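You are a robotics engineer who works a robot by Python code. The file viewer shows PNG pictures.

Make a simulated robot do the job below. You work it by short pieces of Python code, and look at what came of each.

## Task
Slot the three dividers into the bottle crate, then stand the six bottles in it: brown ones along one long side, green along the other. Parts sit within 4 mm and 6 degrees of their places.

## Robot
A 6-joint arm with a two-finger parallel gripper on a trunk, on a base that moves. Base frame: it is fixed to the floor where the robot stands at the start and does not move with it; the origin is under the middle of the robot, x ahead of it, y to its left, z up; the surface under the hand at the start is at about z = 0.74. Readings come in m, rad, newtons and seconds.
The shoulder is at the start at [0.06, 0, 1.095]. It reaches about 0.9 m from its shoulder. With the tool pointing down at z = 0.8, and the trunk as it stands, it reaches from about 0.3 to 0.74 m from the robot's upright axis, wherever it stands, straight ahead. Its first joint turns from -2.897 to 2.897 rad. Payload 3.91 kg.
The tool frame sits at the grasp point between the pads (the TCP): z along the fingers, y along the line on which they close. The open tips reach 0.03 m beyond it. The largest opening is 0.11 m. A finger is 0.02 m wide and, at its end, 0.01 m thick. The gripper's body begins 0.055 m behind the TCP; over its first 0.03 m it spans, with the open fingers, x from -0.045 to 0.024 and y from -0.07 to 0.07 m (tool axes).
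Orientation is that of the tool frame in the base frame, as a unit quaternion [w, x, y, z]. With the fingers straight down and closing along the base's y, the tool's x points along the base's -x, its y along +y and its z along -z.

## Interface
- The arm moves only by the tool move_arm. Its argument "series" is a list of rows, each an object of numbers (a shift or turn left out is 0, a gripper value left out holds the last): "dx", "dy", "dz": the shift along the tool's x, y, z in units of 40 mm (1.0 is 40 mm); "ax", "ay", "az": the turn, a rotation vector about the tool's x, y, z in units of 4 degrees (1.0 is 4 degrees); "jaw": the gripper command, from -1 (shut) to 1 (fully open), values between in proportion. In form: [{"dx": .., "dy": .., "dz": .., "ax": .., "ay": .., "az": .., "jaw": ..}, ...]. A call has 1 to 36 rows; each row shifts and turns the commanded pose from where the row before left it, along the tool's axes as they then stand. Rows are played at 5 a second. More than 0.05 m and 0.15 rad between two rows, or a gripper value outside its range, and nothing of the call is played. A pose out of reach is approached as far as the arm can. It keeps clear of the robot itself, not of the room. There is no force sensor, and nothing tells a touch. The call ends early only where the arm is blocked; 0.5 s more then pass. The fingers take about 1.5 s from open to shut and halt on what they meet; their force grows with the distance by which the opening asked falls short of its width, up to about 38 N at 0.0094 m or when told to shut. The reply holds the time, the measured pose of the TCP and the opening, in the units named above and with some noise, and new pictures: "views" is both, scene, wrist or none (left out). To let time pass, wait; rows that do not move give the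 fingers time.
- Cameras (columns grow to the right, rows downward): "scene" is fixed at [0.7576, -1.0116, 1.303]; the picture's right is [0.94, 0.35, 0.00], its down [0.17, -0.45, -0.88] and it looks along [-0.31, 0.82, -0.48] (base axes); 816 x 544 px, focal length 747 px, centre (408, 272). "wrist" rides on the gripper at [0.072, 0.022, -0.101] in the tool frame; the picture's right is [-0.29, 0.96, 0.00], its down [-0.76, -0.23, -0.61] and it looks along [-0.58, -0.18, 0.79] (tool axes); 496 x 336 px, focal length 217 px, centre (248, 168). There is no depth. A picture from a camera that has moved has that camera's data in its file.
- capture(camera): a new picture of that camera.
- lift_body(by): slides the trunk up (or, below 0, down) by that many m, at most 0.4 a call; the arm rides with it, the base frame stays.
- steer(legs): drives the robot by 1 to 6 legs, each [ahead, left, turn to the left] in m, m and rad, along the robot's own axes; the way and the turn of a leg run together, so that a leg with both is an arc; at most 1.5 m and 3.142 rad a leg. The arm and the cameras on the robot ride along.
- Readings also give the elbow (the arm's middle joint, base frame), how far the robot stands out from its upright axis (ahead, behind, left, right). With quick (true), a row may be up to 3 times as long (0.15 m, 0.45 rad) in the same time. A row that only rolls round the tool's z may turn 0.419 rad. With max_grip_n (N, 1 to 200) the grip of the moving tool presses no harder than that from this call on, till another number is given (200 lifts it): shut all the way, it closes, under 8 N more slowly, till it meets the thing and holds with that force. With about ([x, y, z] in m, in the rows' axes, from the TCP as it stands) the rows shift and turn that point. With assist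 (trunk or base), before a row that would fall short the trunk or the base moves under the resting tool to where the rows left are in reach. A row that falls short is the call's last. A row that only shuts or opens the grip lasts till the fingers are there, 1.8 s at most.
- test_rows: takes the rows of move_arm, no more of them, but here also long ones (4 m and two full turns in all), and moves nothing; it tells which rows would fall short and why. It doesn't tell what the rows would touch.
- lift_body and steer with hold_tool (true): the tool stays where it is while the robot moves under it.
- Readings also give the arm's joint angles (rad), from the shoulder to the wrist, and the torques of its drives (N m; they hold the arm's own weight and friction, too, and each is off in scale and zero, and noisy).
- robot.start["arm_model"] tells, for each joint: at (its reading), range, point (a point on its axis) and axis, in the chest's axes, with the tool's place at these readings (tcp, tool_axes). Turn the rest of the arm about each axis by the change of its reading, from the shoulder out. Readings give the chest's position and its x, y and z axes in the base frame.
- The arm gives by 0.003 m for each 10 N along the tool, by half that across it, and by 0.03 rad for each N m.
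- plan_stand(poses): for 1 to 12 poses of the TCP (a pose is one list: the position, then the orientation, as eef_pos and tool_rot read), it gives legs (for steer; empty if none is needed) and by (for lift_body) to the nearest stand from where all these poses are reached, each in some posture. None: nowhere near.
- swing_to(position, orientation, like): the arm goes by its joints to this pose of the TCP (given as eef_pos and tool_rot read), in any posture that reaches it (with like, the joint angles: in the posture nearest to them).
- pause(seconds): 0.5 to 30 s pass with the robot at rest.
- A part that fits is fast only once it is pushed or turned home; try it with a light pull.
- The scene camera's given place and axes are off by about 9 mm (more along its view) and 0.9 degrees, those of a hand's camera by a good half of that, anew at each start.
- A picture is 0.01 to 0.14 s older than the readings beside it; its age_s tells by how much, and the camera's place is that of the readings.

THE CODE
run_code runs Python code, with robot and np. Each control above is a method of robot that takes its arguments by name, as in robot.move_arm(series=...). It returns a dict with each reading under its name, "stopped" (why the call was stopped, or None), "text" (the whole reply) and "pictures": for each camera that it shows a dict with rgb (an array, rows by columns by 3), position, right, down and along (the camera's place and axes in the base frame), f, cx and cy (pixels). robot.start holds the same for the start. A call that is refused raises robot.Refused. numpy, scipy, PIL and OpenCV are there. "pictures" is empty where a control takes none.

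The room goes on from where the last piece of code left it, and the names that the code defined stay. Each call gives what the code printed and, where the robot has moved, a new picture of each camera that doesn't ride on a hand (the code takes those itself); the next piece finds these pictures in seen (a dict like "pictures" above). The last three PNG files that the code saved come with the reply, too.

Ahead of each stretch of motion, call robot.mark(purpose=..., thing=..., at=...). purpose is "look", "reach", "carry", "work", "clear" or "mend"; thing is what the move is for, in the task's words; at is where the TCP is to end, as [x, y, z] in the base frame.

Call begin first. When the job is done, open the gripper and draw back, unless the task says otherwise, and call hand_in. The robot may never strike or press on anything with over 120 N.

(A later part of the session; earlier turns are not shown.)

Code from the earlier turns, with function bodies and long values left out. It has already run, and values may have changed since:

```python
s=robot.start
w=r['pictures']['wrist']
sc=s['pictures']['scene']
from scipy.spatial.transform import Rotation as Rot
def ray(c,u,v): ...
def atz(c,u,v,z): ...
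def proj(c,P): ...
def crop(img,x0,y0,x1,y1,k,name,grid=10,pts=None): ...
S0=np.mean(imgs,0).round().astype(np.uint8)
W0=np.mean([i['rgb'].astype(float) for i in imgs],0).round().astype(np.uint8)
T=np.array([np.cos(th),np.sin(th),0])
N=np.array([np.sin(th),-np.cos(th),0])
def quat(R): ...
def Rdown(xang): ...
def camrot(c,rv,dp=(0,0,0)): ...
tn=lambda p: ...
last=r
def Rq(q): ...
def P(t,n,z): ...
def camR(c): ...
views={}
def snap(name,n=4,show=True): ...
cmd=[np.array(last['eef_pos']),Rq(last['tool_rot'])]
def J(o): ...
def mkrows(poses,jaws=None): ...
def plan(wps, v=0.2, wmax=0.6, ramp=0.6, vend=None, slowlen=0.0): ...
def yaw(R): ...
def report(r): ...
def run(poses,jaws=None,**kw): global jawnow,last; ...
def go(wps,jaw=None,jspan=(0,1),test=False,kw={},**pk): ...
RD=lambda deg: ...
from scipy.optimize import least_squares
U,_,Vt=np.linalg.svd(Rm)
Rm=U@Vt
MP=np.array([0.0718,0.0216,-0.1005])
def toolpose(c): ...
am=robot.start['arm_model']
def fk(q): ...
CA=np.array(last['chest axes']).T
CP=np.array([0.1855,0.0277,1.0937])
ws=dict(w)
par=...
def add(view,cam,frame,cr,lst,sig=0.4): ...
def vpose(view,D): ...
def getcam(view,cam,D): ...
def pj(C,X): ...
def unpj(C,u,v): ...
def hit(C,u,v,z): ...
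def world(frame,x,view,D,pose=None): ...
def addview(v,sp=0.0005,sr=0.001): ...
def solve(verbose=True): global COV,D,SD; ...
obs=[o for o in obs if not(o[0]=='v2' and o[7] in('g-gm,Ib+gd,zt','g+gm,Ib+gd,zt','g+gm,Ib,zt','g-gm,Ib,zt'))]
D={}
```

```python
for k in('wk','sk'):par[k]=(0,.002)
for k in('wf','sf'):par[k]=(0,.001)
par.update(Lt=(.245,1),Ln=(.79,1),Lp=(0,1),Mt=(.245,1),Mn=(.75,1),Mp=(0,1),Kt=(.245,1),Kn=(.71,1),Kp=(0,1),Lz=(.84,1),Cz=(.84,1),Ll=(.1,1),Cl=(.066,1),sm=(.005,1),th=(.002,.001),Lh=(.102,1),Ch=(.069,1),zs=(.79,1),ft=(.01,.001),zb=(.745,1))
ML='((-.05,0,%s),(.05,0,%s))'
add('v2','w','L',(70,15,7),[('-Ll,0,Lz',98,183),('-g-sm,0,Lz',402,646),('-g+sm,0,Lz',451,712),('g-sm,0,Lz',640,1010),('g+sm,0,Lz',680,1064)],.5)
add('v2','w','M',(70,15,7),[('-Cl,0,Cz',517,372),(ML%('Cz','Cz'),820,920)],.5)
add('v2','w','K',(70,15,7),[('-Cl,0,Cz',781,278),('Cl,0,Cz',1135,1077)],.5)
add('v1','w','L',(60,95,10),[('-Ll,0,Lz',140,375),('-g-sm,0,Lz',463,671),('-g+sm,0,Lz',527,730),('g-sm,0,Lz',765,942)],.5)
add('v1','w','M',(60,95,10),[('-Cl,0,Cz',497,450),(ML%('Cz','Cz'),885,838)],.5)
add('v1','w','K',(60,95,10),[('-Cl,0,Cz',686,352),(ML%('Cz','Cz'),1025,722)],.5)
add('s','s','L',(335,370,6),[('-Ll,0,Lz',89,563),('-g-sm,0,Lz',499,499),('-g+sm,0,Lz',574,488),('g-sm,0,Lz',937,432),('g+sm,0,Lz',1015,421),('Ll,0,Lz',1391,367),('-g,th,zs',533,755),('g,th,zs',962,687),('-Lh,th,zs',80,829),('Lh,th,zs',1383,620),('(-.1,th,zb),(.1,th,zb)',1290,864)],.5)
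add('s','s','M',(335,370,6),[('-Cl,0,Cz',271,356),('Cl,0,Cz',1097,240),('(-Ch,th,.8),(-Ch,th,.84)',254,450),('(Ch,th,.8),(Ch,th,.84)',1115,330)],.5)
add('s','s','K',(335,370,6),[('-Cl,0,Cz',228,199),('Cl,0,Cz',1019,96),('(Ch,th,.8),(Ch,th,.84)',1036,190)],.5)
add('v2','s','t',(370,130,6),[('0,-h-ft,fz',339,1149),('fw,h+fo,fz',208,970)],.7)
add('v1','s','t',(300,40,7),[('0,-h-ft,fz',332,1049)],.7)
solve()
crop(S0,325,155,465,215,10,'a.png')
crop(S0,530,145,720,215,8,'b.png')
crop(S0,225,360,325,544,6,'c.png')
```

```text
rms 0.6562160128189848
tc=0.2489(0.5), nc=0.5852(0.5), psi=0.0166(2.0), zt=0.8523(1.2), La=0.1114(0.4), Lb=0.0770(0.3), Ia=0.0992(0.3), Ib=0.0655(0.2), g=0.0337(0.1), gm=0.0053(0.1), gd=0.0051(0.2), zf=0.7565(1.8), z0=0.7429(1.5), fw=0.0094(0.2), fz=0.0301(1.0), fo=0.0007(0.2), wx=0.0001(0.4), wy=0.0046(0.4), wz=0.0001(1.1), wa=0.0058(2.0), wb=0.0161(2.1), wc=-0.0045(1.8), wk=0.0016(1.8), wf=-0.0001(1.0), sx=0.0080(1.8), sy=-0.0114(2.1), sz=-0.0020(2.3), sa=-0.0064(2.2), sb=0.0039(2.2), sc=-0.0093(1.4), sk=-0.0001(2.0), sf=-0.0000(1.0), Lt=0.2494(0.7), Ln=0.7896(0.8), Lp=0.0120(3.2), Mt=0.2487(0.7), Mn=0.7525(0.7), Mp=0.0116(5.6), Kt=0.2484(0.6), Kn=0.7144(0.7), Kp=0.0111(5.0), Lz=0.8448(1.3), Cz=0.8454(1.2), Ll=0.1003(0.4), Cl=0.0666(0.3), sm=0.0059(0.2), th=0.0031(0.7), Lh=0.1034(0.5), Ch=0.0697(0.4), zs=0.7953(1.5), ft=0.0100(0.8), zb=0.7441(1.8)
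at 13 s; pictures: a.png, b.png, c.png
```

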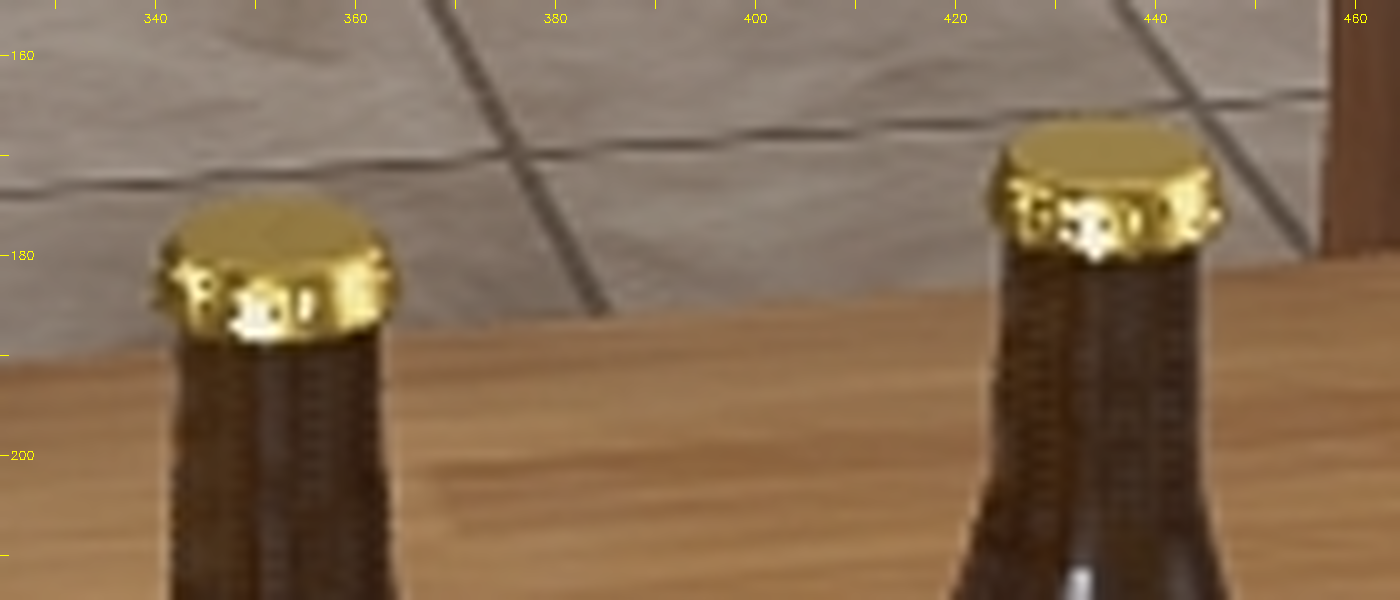

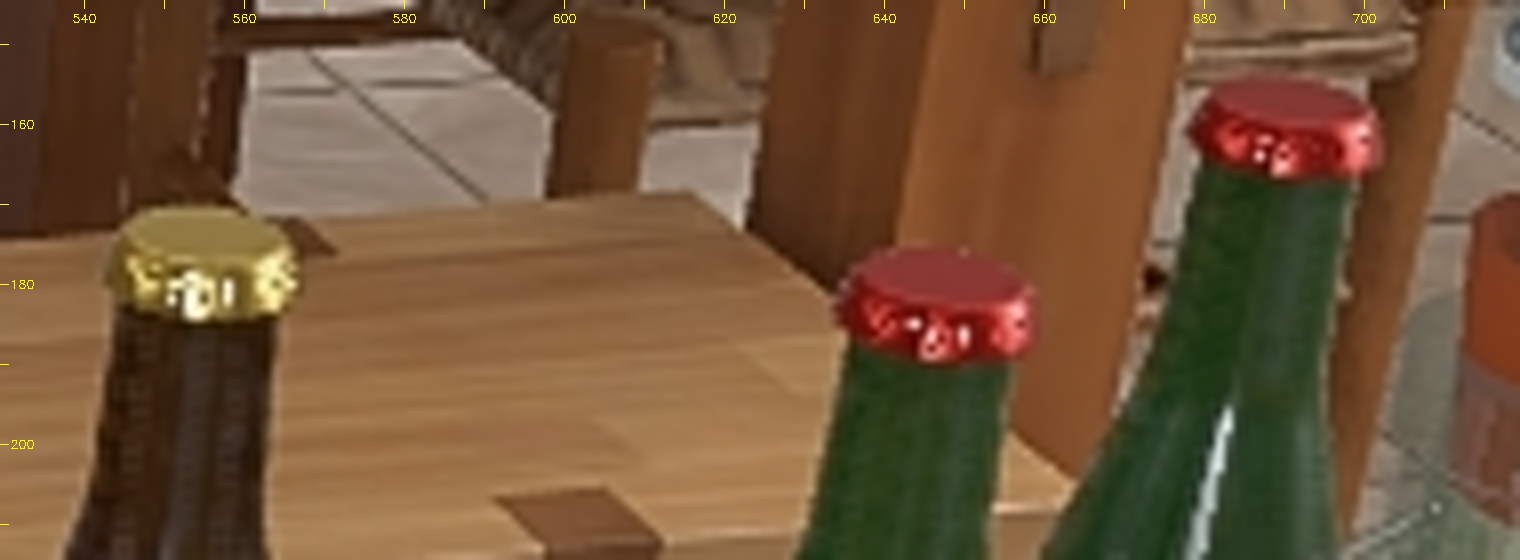

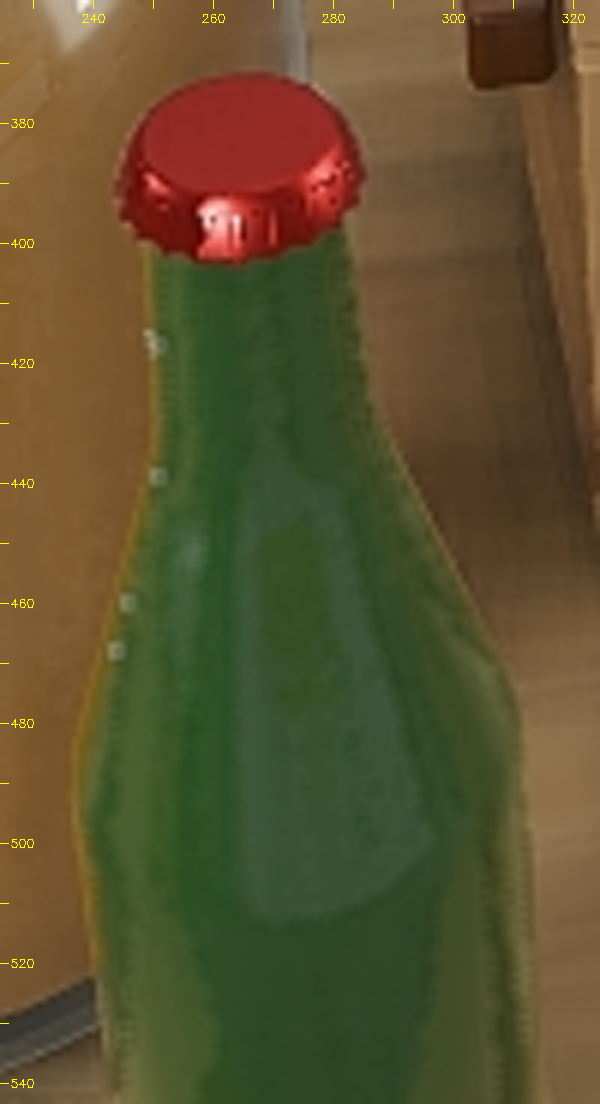

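```python
def act():
    c=robot.capture(camera='wrist')['pictures']['wrist']; return toolpose(c)
def showact():
    p,R=act(); print('actual',tn(p),'yaw %.2f'%yaw(R),'tilt(t,n) deg',np.degrees(tn(R[:,2])[:2]),'act-cmd mm',np.round(1000*(tn(p)-tn(cmd[0])),1)); return p,R
def corr(p,R):
    a,Ra=act(); return p+(cmd[0]-a), (cmd[1]@Ra.T)@R
yL=212.6+np.degrees(D['Lp'])
robot.mark(purpose='reach',thing='long divider',at=list(P(D['Lt'],D['Ln'],0.843)))
go([corr(P(D['Lt']-0.002,D['Ln']-0.02,0.93),RD(yL)),corr(P(D['Lt'],D['Ln'],0.895),RD(yL))],jaw=J(0.026),v=0.15)
showact();c=snap('v3',show=False)
crop(c['img'],130,0,400,220,5,'a.png')
```

```text
t 15.8 stopped None tn [0.2507 0.7887 0.8942] err mm [ 1.3 -3.7 -3. ] roterr deg [ 0.1  -0.11 -0.24] open 0.0257 
 q [-0.099, 1.295, 0.0, 0.552, 0.002, 1.297, -1.468] tau [-0.66, -23.46, -0.01, -5.73, -0.06, 0.0, 0.07] chest [0.1852, 0.0273, 1.0955]
actual [0.2504 0.7894 0.8966] yaw 213.46 tilt(t,n) deg [-0.032  -0.2397] act-cmd mm [ 1.  -3.1 -0.6]
v3 cam in tool [ 0.072   0.0204 -0.103 ] spread [0. 0. 0.]
at 16 s; pictures: scene, a.png
```

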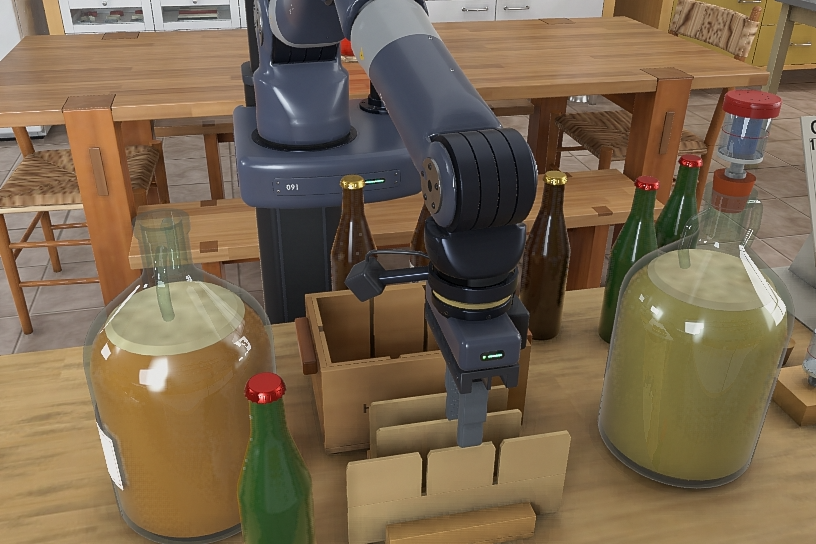

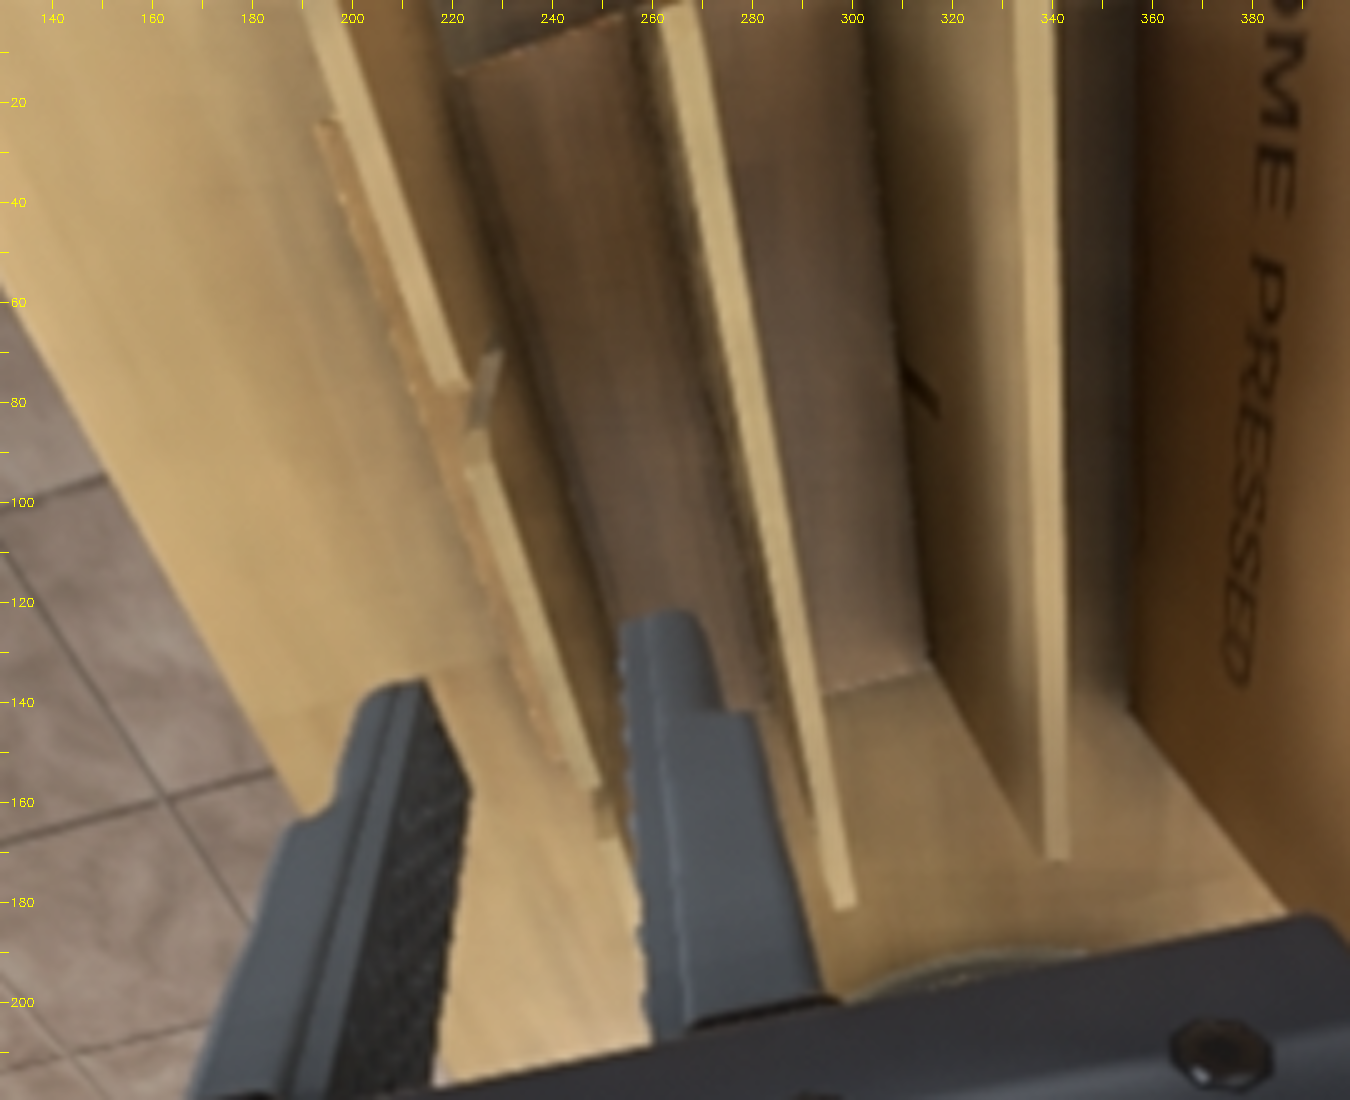

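```python
addview('v3')
add('v3','w','L',(130,0,5),[('-g-sm,0,Lz',451,386),('-g+sm,0,Lz',478,462),('g-sm,0,Lz',588,786),(ML%('Lz','Lz'),331,20)],.5)
add('v3','w','M',(130,0,5),[('Cl,0,Cz',843,908),(ML%('Cz','Cz'),684,30)],.5)
add('v3','w','K',(130,0,5),[('Cl,0,Cz',1056,858),(ML%('Cz','Cz'),1034,20)],.5)
add('v3','w','t',(130,0,5),[('fw,-h-fo,fz',425,679),('-fw,-h-fo,fz',473,795),('fw,h+fo,fz',619,622)],.6)
solve()
yL=212.6+np.degrees(D['Lp'])
print(go([corr(P(D['Lt'],D['Ln'],0.844),RD(yL))],v=0.08,test=True))
```

```text
rms 0.6967468029434918
tc=0.2490(0.5), nc=0.5853(0.4), psi=0.0172(1.8), zt=0.8526(1.1), La=0.1114(0.3), Lb=0.0770(0.3), Ia=0.0992(0.3), Ib=0.0655(0.2), g=0.0337(0.1), gm=0.0053(0.1), gd=0.0051(0.2), zf=0.7569(1.7), z0=0.7432(1.4), fw=0.0095(0.1), fz=0.0301(1.0), fo=0.0008(0.2), wx=0.0003(0.4), wy=0.0047(0.3), wz=0.0003(1.1), wa=0.0047(1.8), wb=0.0159(1.8), wc=-0.0054(1.7), wk=0.0015(1.7), wf=-0.0002(1.0), sx=0.0083(1.6), sy=-0.0108(1.7), sz=-0.0011(2.2), sa=-0.0073(2.2), sb=0.0034(2.1), sc=-0.0095(1.3), sk=-0.0002(2.0), sf=-0.0000(1.0), Lt=0.2496(0.5), Ln=0.7897(0.5), Lp=0.0108(2.9), Mt=0.2490(0.5), Mn=0.7524(0.5), Mp=0.0084(3.7), Kt=0.2486(0.5), Kn=0.7144(0.4), Kp=0.0103(3.5), Lz=0.8454(1.2), Cz=0.8459(1.2), Ll=0.1003(0.3), Cl=0.0666(0.2), sm=0.0057(0.2), th=0.0030(0.7), Lh=0.1033(0.5), Ch=0.0697(0.4), zs=0.7959(1.4), ft=0.0099(0.8), zb=0.7448(1.7)
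7 every row is in reach
None
at 16 s; pictures: scene
```

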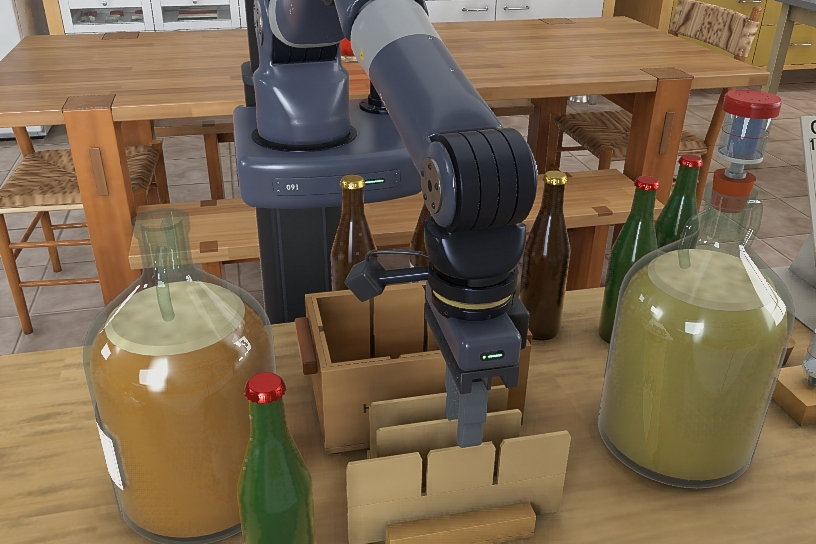

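```python
def grip(j=-1.0,**kw):
    return run([(cmd[0].copy(),cmd[1].copy())],[j],**kw)
tgt=P(D['Lt'],D['Ln'],0.844)
go([corr(tgt,RD(yL))],v=0.08)
p,R=showact()
if abs((p-tgt)@N)<0.0015:
    grip(); showact()
c=snap('v4',show=False)
crop(c['img'],130,0,400,220,5,'a.png')
crop(c['simg'],335,370,585,544,5,'b.png')
```

```text
t 17.6 stopped None tn [0.249  0.791  0.8434] err mm [ 0.4 -1.9 -1.2] roterr deg [ 0.01 -0.23  0.12] open 0.0257 
 q [-0.098, 1.379, 0.0, 0.539, -0.002, 1.22, -1.468] tau [-0.64, -23.75, 0.07, -5.2, 0.01, -0.14, 0.13] chest [0.1851, 0.0273, 1.0955]
actual [0.248  0.7919 0.8444] yaw 213.39 tilt(t,n) deg [-0.1312  0.1517] act-cmd mm [-0.6 -0.9 -0.2]
v4 cam in tool [ 0.0727  0.0205 -0.1016] spread [0. 0. 0.]
at 18 s; pictures: scene, a.png, b.png
```

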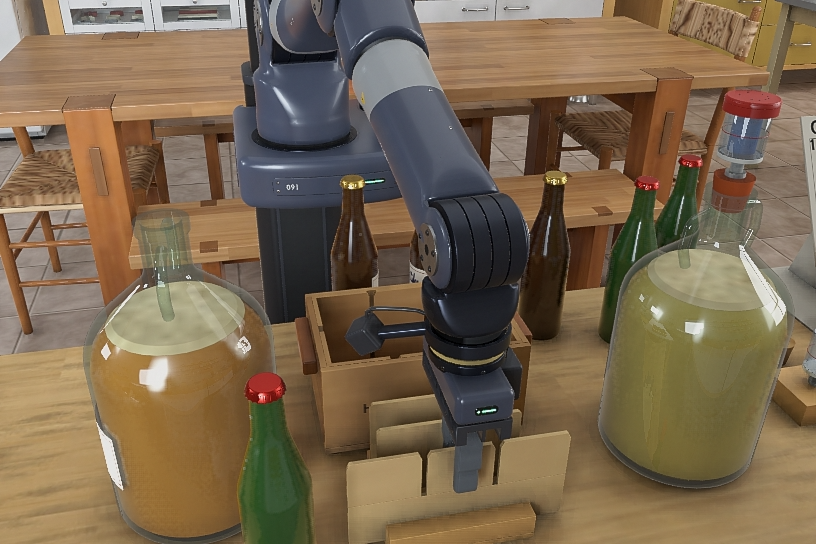

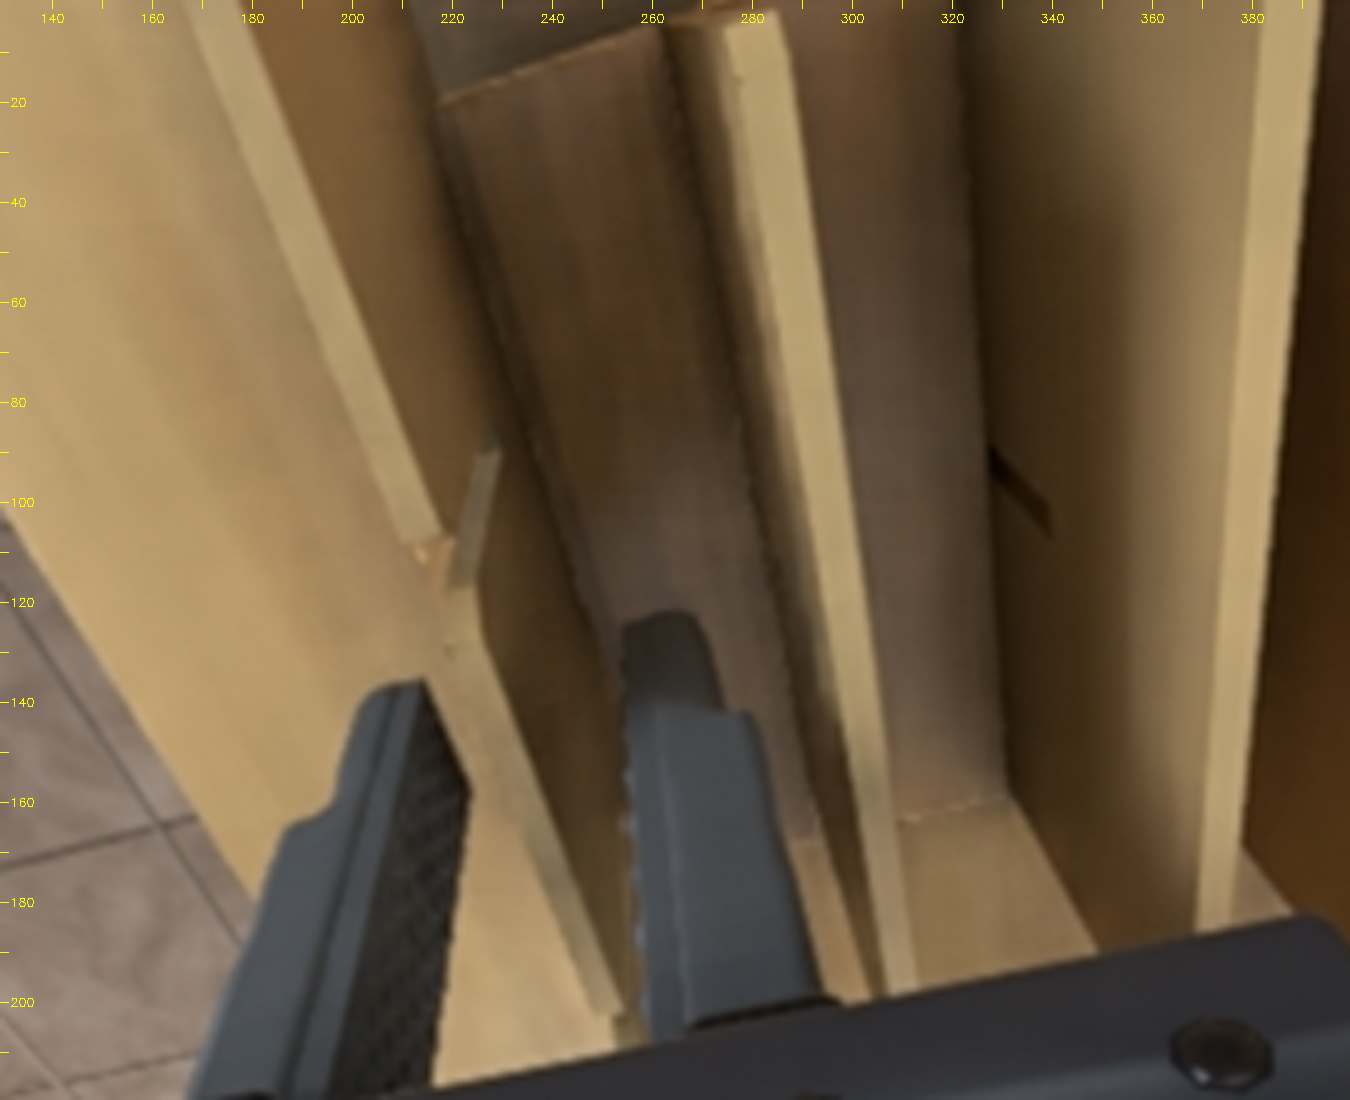

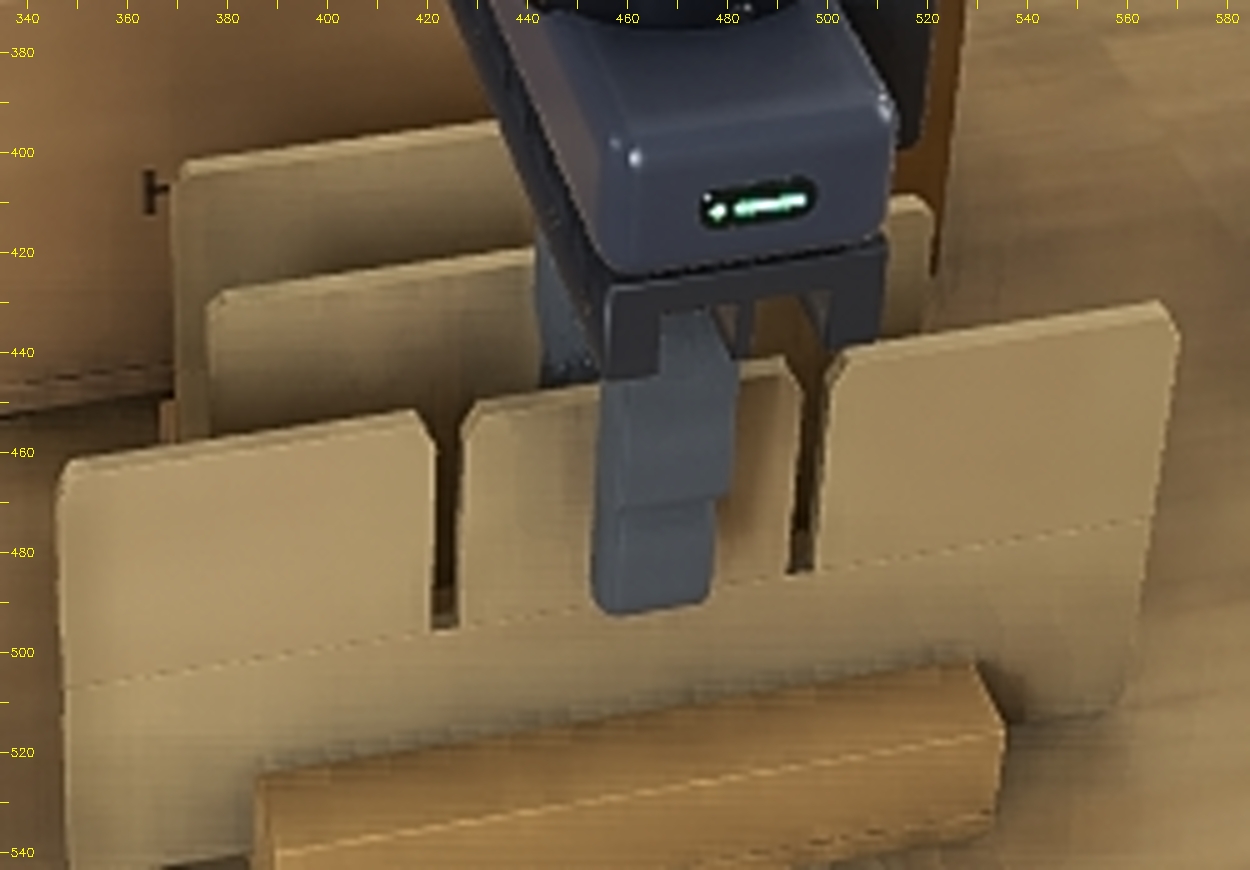

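```python
addview('v4',0.001,0.002)
add('v4','w','L',(130,0,5),[('-g-sm,0,Lz',423,540),('-g+sm,0,Lz',465,644),('g-sm,0,Lz',607,1015),(ML%('Lz','Lz'),215,10)],.6)
add('v4','w','M',(130,0,5),[('-Cl,0,Cz',762,72),(ML%('Cz','Cz'),902,985)],.6)
add('v4','w','K',(130,0,5),[(ML%('Cz','Cz'),1292,10),(ML%('Cz','Cz'),1213,925)],.6)
add('v4','s','t',(335,370,5),[('0,-h-ft,fz',655,610)],.7)
solve()
for v in('v1','v2','v3','v4'):print(v,[round(1000*D[v+'_'+a],1) for a in 'xyzabc'])
p,R=vpose('v4',D);print(R.T@(world('L',(0,0,D['Lz']),None,D)-p))
```

```text
rms 0.6752134172927283
tc=0.2490(0.4), nc=0.5853(0.4), psi=0.0171(1.7), zt=0.8525(1.1), La=0.1114(0.3), Lb=0.0770(0.3), Ia=0.0993(0.3), Ib=0.0655(0.2), g=0.0337(0.1), gm=0.0053(0.1), gd=0.0051(0.2), zf=0.7567(1.7), z0=0.7431(1.4), fw=0.0095(0.1), fz=0.0301(1.0), fo=0.0008(0.2), wx=0.0003(0.4), wy=0.0048(0.3), wz=0.0002(1.1), wa=0.0047(1.8), wb=0.0156(1.7), wc=-0.0056(1.7), wk=0.0015(1.7), wf=-0.0001(1.0), sx=0.0084(1.6), sy=-0.0111(1.6), sz=-0.0012(2.1), sa=-0.0071(2.1), sb=0.0034(2.0), sc=-0.0093(1.2), sk=-0.0001(2.0), sf=-0.0000(1.0), Lt=0.2495(0.5), Ln=0.7900(0.5), Lp=0.0104(2.6), Mt=0.2490(0.5), Mn=0.7525(0.4), Mp=0.0088(3.1), Kt=0.2485(0.5), Kn=0.7146(0.4), Kp=0.0100(3.1), Lz=0.8453(1.2), Cz=0.8458(1.1), Ll=0.1003(0.3), Cl=0.0666(0.2), sm=0.0057(0.1), th=0.0030(0.6), Lh=0.1033(0.5), Ch=0.0698(0.4), zs=0.7959(1.4), ft=0.0100(0.7), zb=0.7448(1.7)
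v1 [np.float64(-0.0), np.float64(-0.0), np.float64(-0.1), np.float64(0.2), np.float64(0.1), np.float64(-0.1)]
v2 [np.float64(0.4), np.float64(-0.0), np.float64(1.1), np.float64(-0.0), np.float64(-0.4), np.float64(-0.2)]
v3 [np.float64(-0.2), np.float64(-0.3), np.float64(-0.4), np.float64(-0.1), np.float64(0.0), np.float64(0.4)]
v4 [np.float64(-0.4), np.float64(1.0), np.float64(0.2), np.float64(0.0), np.float64(-0.1), np.float64(0.2)]
[-0.0014  0.0008 -0.0007]
at 18 s; pictures: none, as the robot has not moved
```

```python
for k in('v3','v4'):
    c=views[k];p,R=fk(c['q']);p=CP+CA@p;R=CA@R;p2,R2=toolpose(c)
    print(k,tn(p),tn(p2),tn(c['eef']),tn(c['cmd'][0]),np.degrees(Rot.from_matrix(R2@R.T).as_rotvec()))
grip(); showact()
c=snap('v5',show=False)
crop(c['img'],130,0,400,220,5,'a.png')
```

```text
v3 [0.249  0.7886 0.8956] [0.2504 0.7894 0.8966] [0.2507 0.7887 0.8942] [0.2494 0.7925 0.8972] [-0.0127  0.0795  0.1286]
v4 [0.2476 0.7901 0.8444] [0.248  0.7919 0.8444] [0.249  0.791  0.8434] [0.2486 0.7928 0.8446] [0.0079 0.0015 0.0372]
t 18.4 stopped None tn [0.2488 0.7906 0.8433] err mm [ 0.3 -2.2 -1.3] roterr deg [ 0.12 -0.2   0.12] open 0.003 
 q [-0.098, 1.379, 0.0, 0.539, -0.002, 1.22, -1.468] tau [-0.32, -23.93, 0.18, -5.87, -0.01, -0.09, 0.11] chest [0.1852, 0.0272, 1.0955]
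actual [0.2478 0.7916 0.8443] yaw 213.38 tilt(t,n) deg [-0.169   0.0807] act-cmd mm [-0.8 -1.2 -0.3]
v5 cam in tool [ 0.0726  0.0205 -0.1017] spread [0. 0. 0.]
at 18 s; pictures: scene, a.png
```

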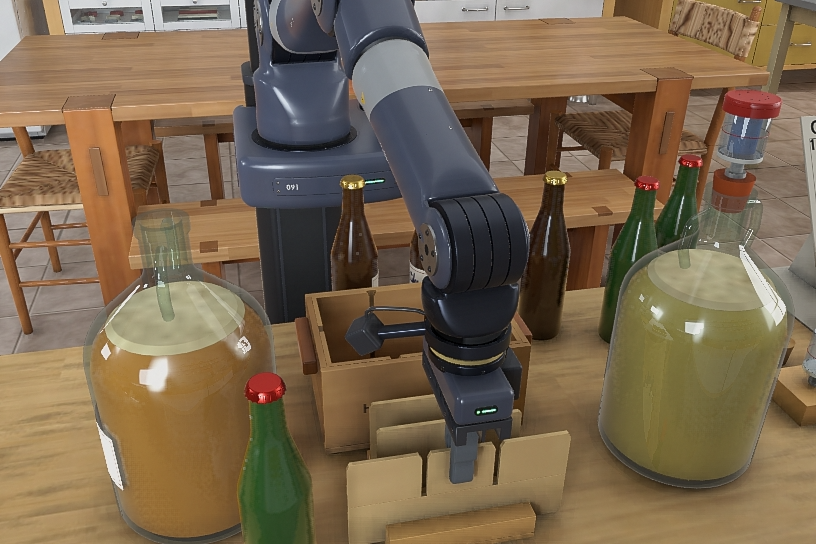

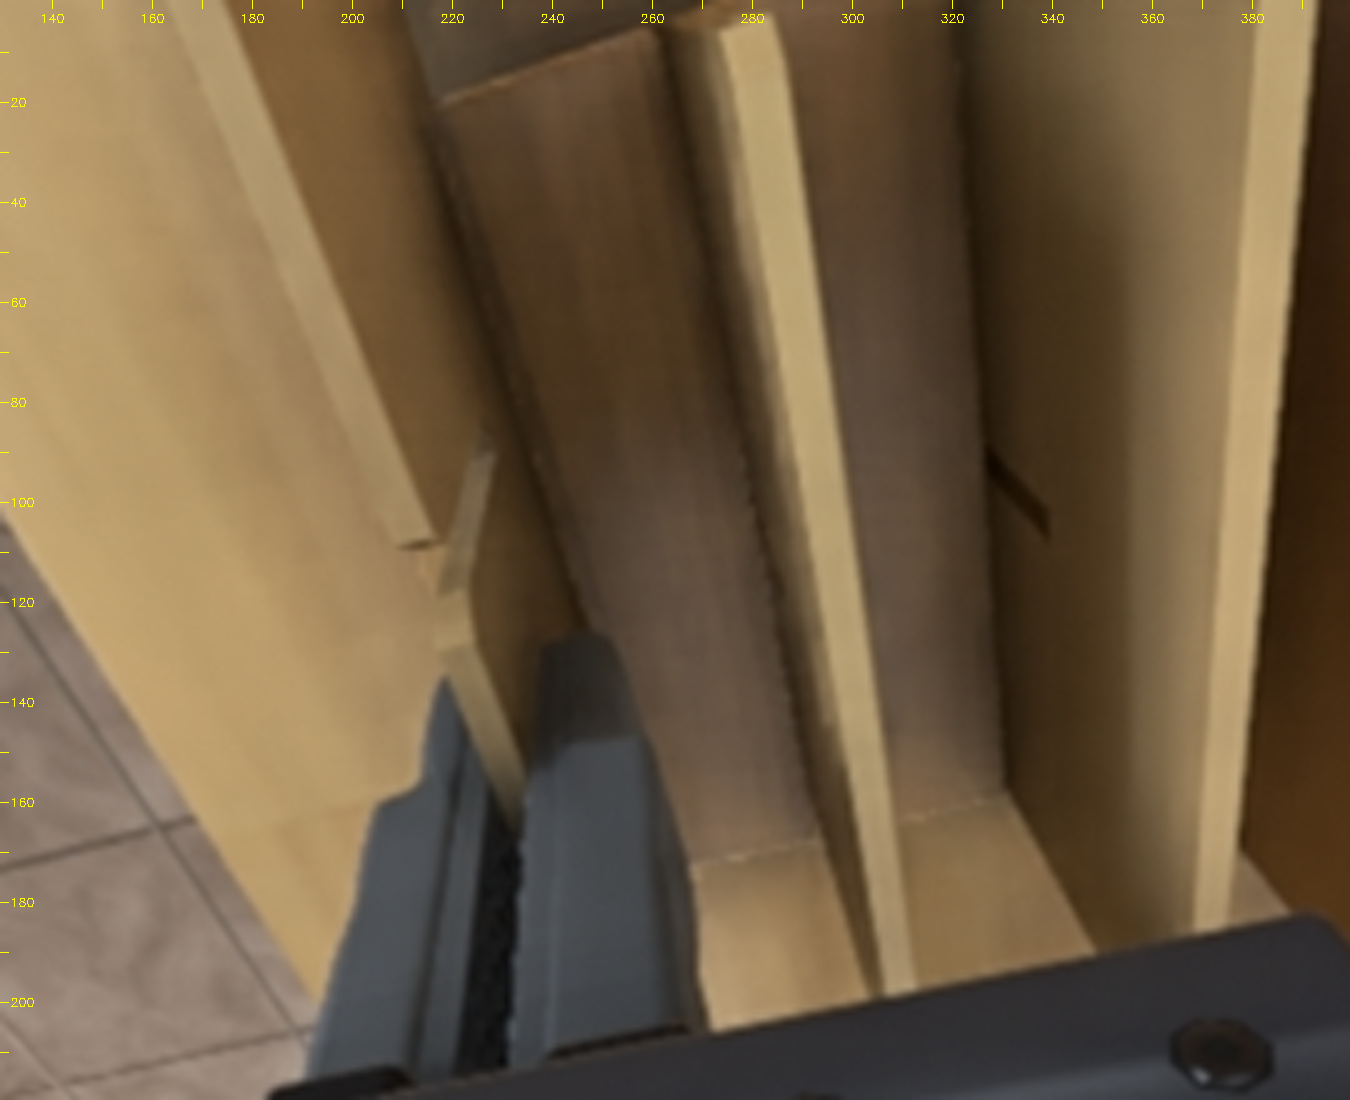

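```python
toolpose_cam=toolpose
def fkw(q,chestz=None):
    p,R=fk(q); return CP+CA@p,CA@R
def toolpose(c):
    if 'tp' in c: return c['tp']
    p,R=toolpose_cam(c)
    ps=[p,p];Rs=[R,R]
    if 'eef' in c: ps.append(c['eef'])
    if 'R' in c: Rs.append(c['R'])
    if 'q' in c:
        a,b=fkw(c['q']); ps.append(a+FKO);Rs.append(b)
    c['tp']=(np.mean(ps,0),Rot.from_matrix(np.array(Rs)).mean().as_matrix()); return c['tp']
FKO=np.mean([(toolpose_cam(c)[0]+c['eef'])/2-fkw(c['q'])[0] for k,c in views.items() if 'q' in c],0);print(tn(FKO))
def act():
    c={k:v for k,v in robot.capture(camera='wrist')['pictures']['wrist'].items() if k!='rgb'}
    c['eef']=np.array(last['eef_pos']);c['R']=Rq(last['tool_rot']);c['q']=last['joint angles'];return toolpose(c)
addview('v4');solve()
for v in('v1','v2','v3','v4'):print(v,[round(float(1000*D[v+'_'+a]),1) for a in 'xyzabc'])
p,R=vpose('v4',D);offL=R.T@(world('L',(0,0,D['Lz']),None,D)-p);print(offL)
yC=212.6+np.degrees(D['psi'])
OFF=P(0,0.0015,0.0007)   # mean of commanded minus actual
tg=world('c',(offL[0],0,0.962),None,D)
robot.mark(purpose='carry',thing='long divider',at=list(world('c',(offL[0],0,0.856),None,D)))
t0,n0,_=tn(cmd[0])
go([(P(t0,n0,0.90),RD(yL)),(P(t0,n0-0.008,0.955),RD(yL)),(P(t0,0.72,0.982),RD(yL)),(P(tg@T,0.62,0.98),RD(yC)),(tg+OFF,RD(yC))],v=0.16)
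showact();c=snap('v6',show=False)
crop(c['img'],100,0,400,220,5,'a.png')
crop(c['simg'],285,200,545,400,6,'b.png')
```

```text
[0.0005 0.0008 0.0001]
rms 0.6759898124884834
tc=0.2492(0.4), nc=0.5851(0.4), psi=0.0168(1.7), zt=0.8521(1.1), La=0.1116(0.3), Lb=0.0772(0.3), Ia=0.0994(0.2), Ib=0.0656(0.2), g=0.0338(0.1), gm=0.0053(0.1), gd=0.0051(0.2), zf=0.7563(1.7), z0=0.7426(1.3), fw=0.0095(0.1), fz=0.0301(1.0), fo=0.0008(0.2), wx=0.0004(0.4), wy=0.0049(0.3), wz=0.0001(1.1), wa=0.0044(1.7), wb=0.0149(1.6), wc=-0.0055(1.6), wk=0.0015(1.7), wf=-0.0001(1.0), sx=0.0084(1.5), sy=-0.0121(1.5), sz=-0.0007(2.1), sa=-0.0072(2.1), sb=0.0039(2.0), sc=-0.0092(1.2), sk=-0.0001(2.0), sf=-0.0001(1.0), Lt=0.2496(0.4), Ln=0.7901(0.4), Lp=0.0095(2.6), Mt=0.2491(0.5), Mn=0.7526(0.4), Mp=0.0077(3.0), Kt=0.2486(0.5), Kn=0.7146(0.4), Kp=0.0091(3.0), Lz=0.8450(1.1), Cz=0.8454(1.1), Ll=0.1004(0.3), Cl=0.0667(0.2), sm=0.0057(0.1), th=0.0030(0.6), Lh=0.1035(0.5), Ch=0.0699(0.4), zs=0.7954(1.3), ft=0.0101(0.7), zb=0.7442(1.6)
v1 [-0.0, 0.1, -0.1, 0.3, 0.1, -0.3]
v2 [0.2, -0.1, 0.3, -0.2, -0.2, -0.2]
v3 [0.1, -0.4, -0.1, -0.1, -0.0, 0.5]
v4 [-0.3, 0.4, 0.0, 0.0, -0.0, 0.0]
[-0.0014  0.0009 -0.0008]
t 21.5 stopped None tn [0.247  0.5843 0.9635] err mm [-0.8 -2.3  0.8] roterr deg [-0.08 -0.14  0.15] open 0.003 
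 q [-0.15, 0.681, 0.0, 1.545, -0.003, 0.915, -1.422] tau [-0.64, -15.16, -0.01, -4.62, -0.01, -0.03, 0.08] chest [0.1848, 0.0278, 1.0955]
actual [0.2472 0.5856 0.9629] yaw 213.73 tilt(t,n) deg [-0.1831  0.0785] act-cmd mm [-0.6 -1.   0.2]
v6 cam in tool [ 0.0718  0.0195 -0.1002] spread [0. 0. 0.]
at 21 s; pictures: scene, a.png, b.png
```

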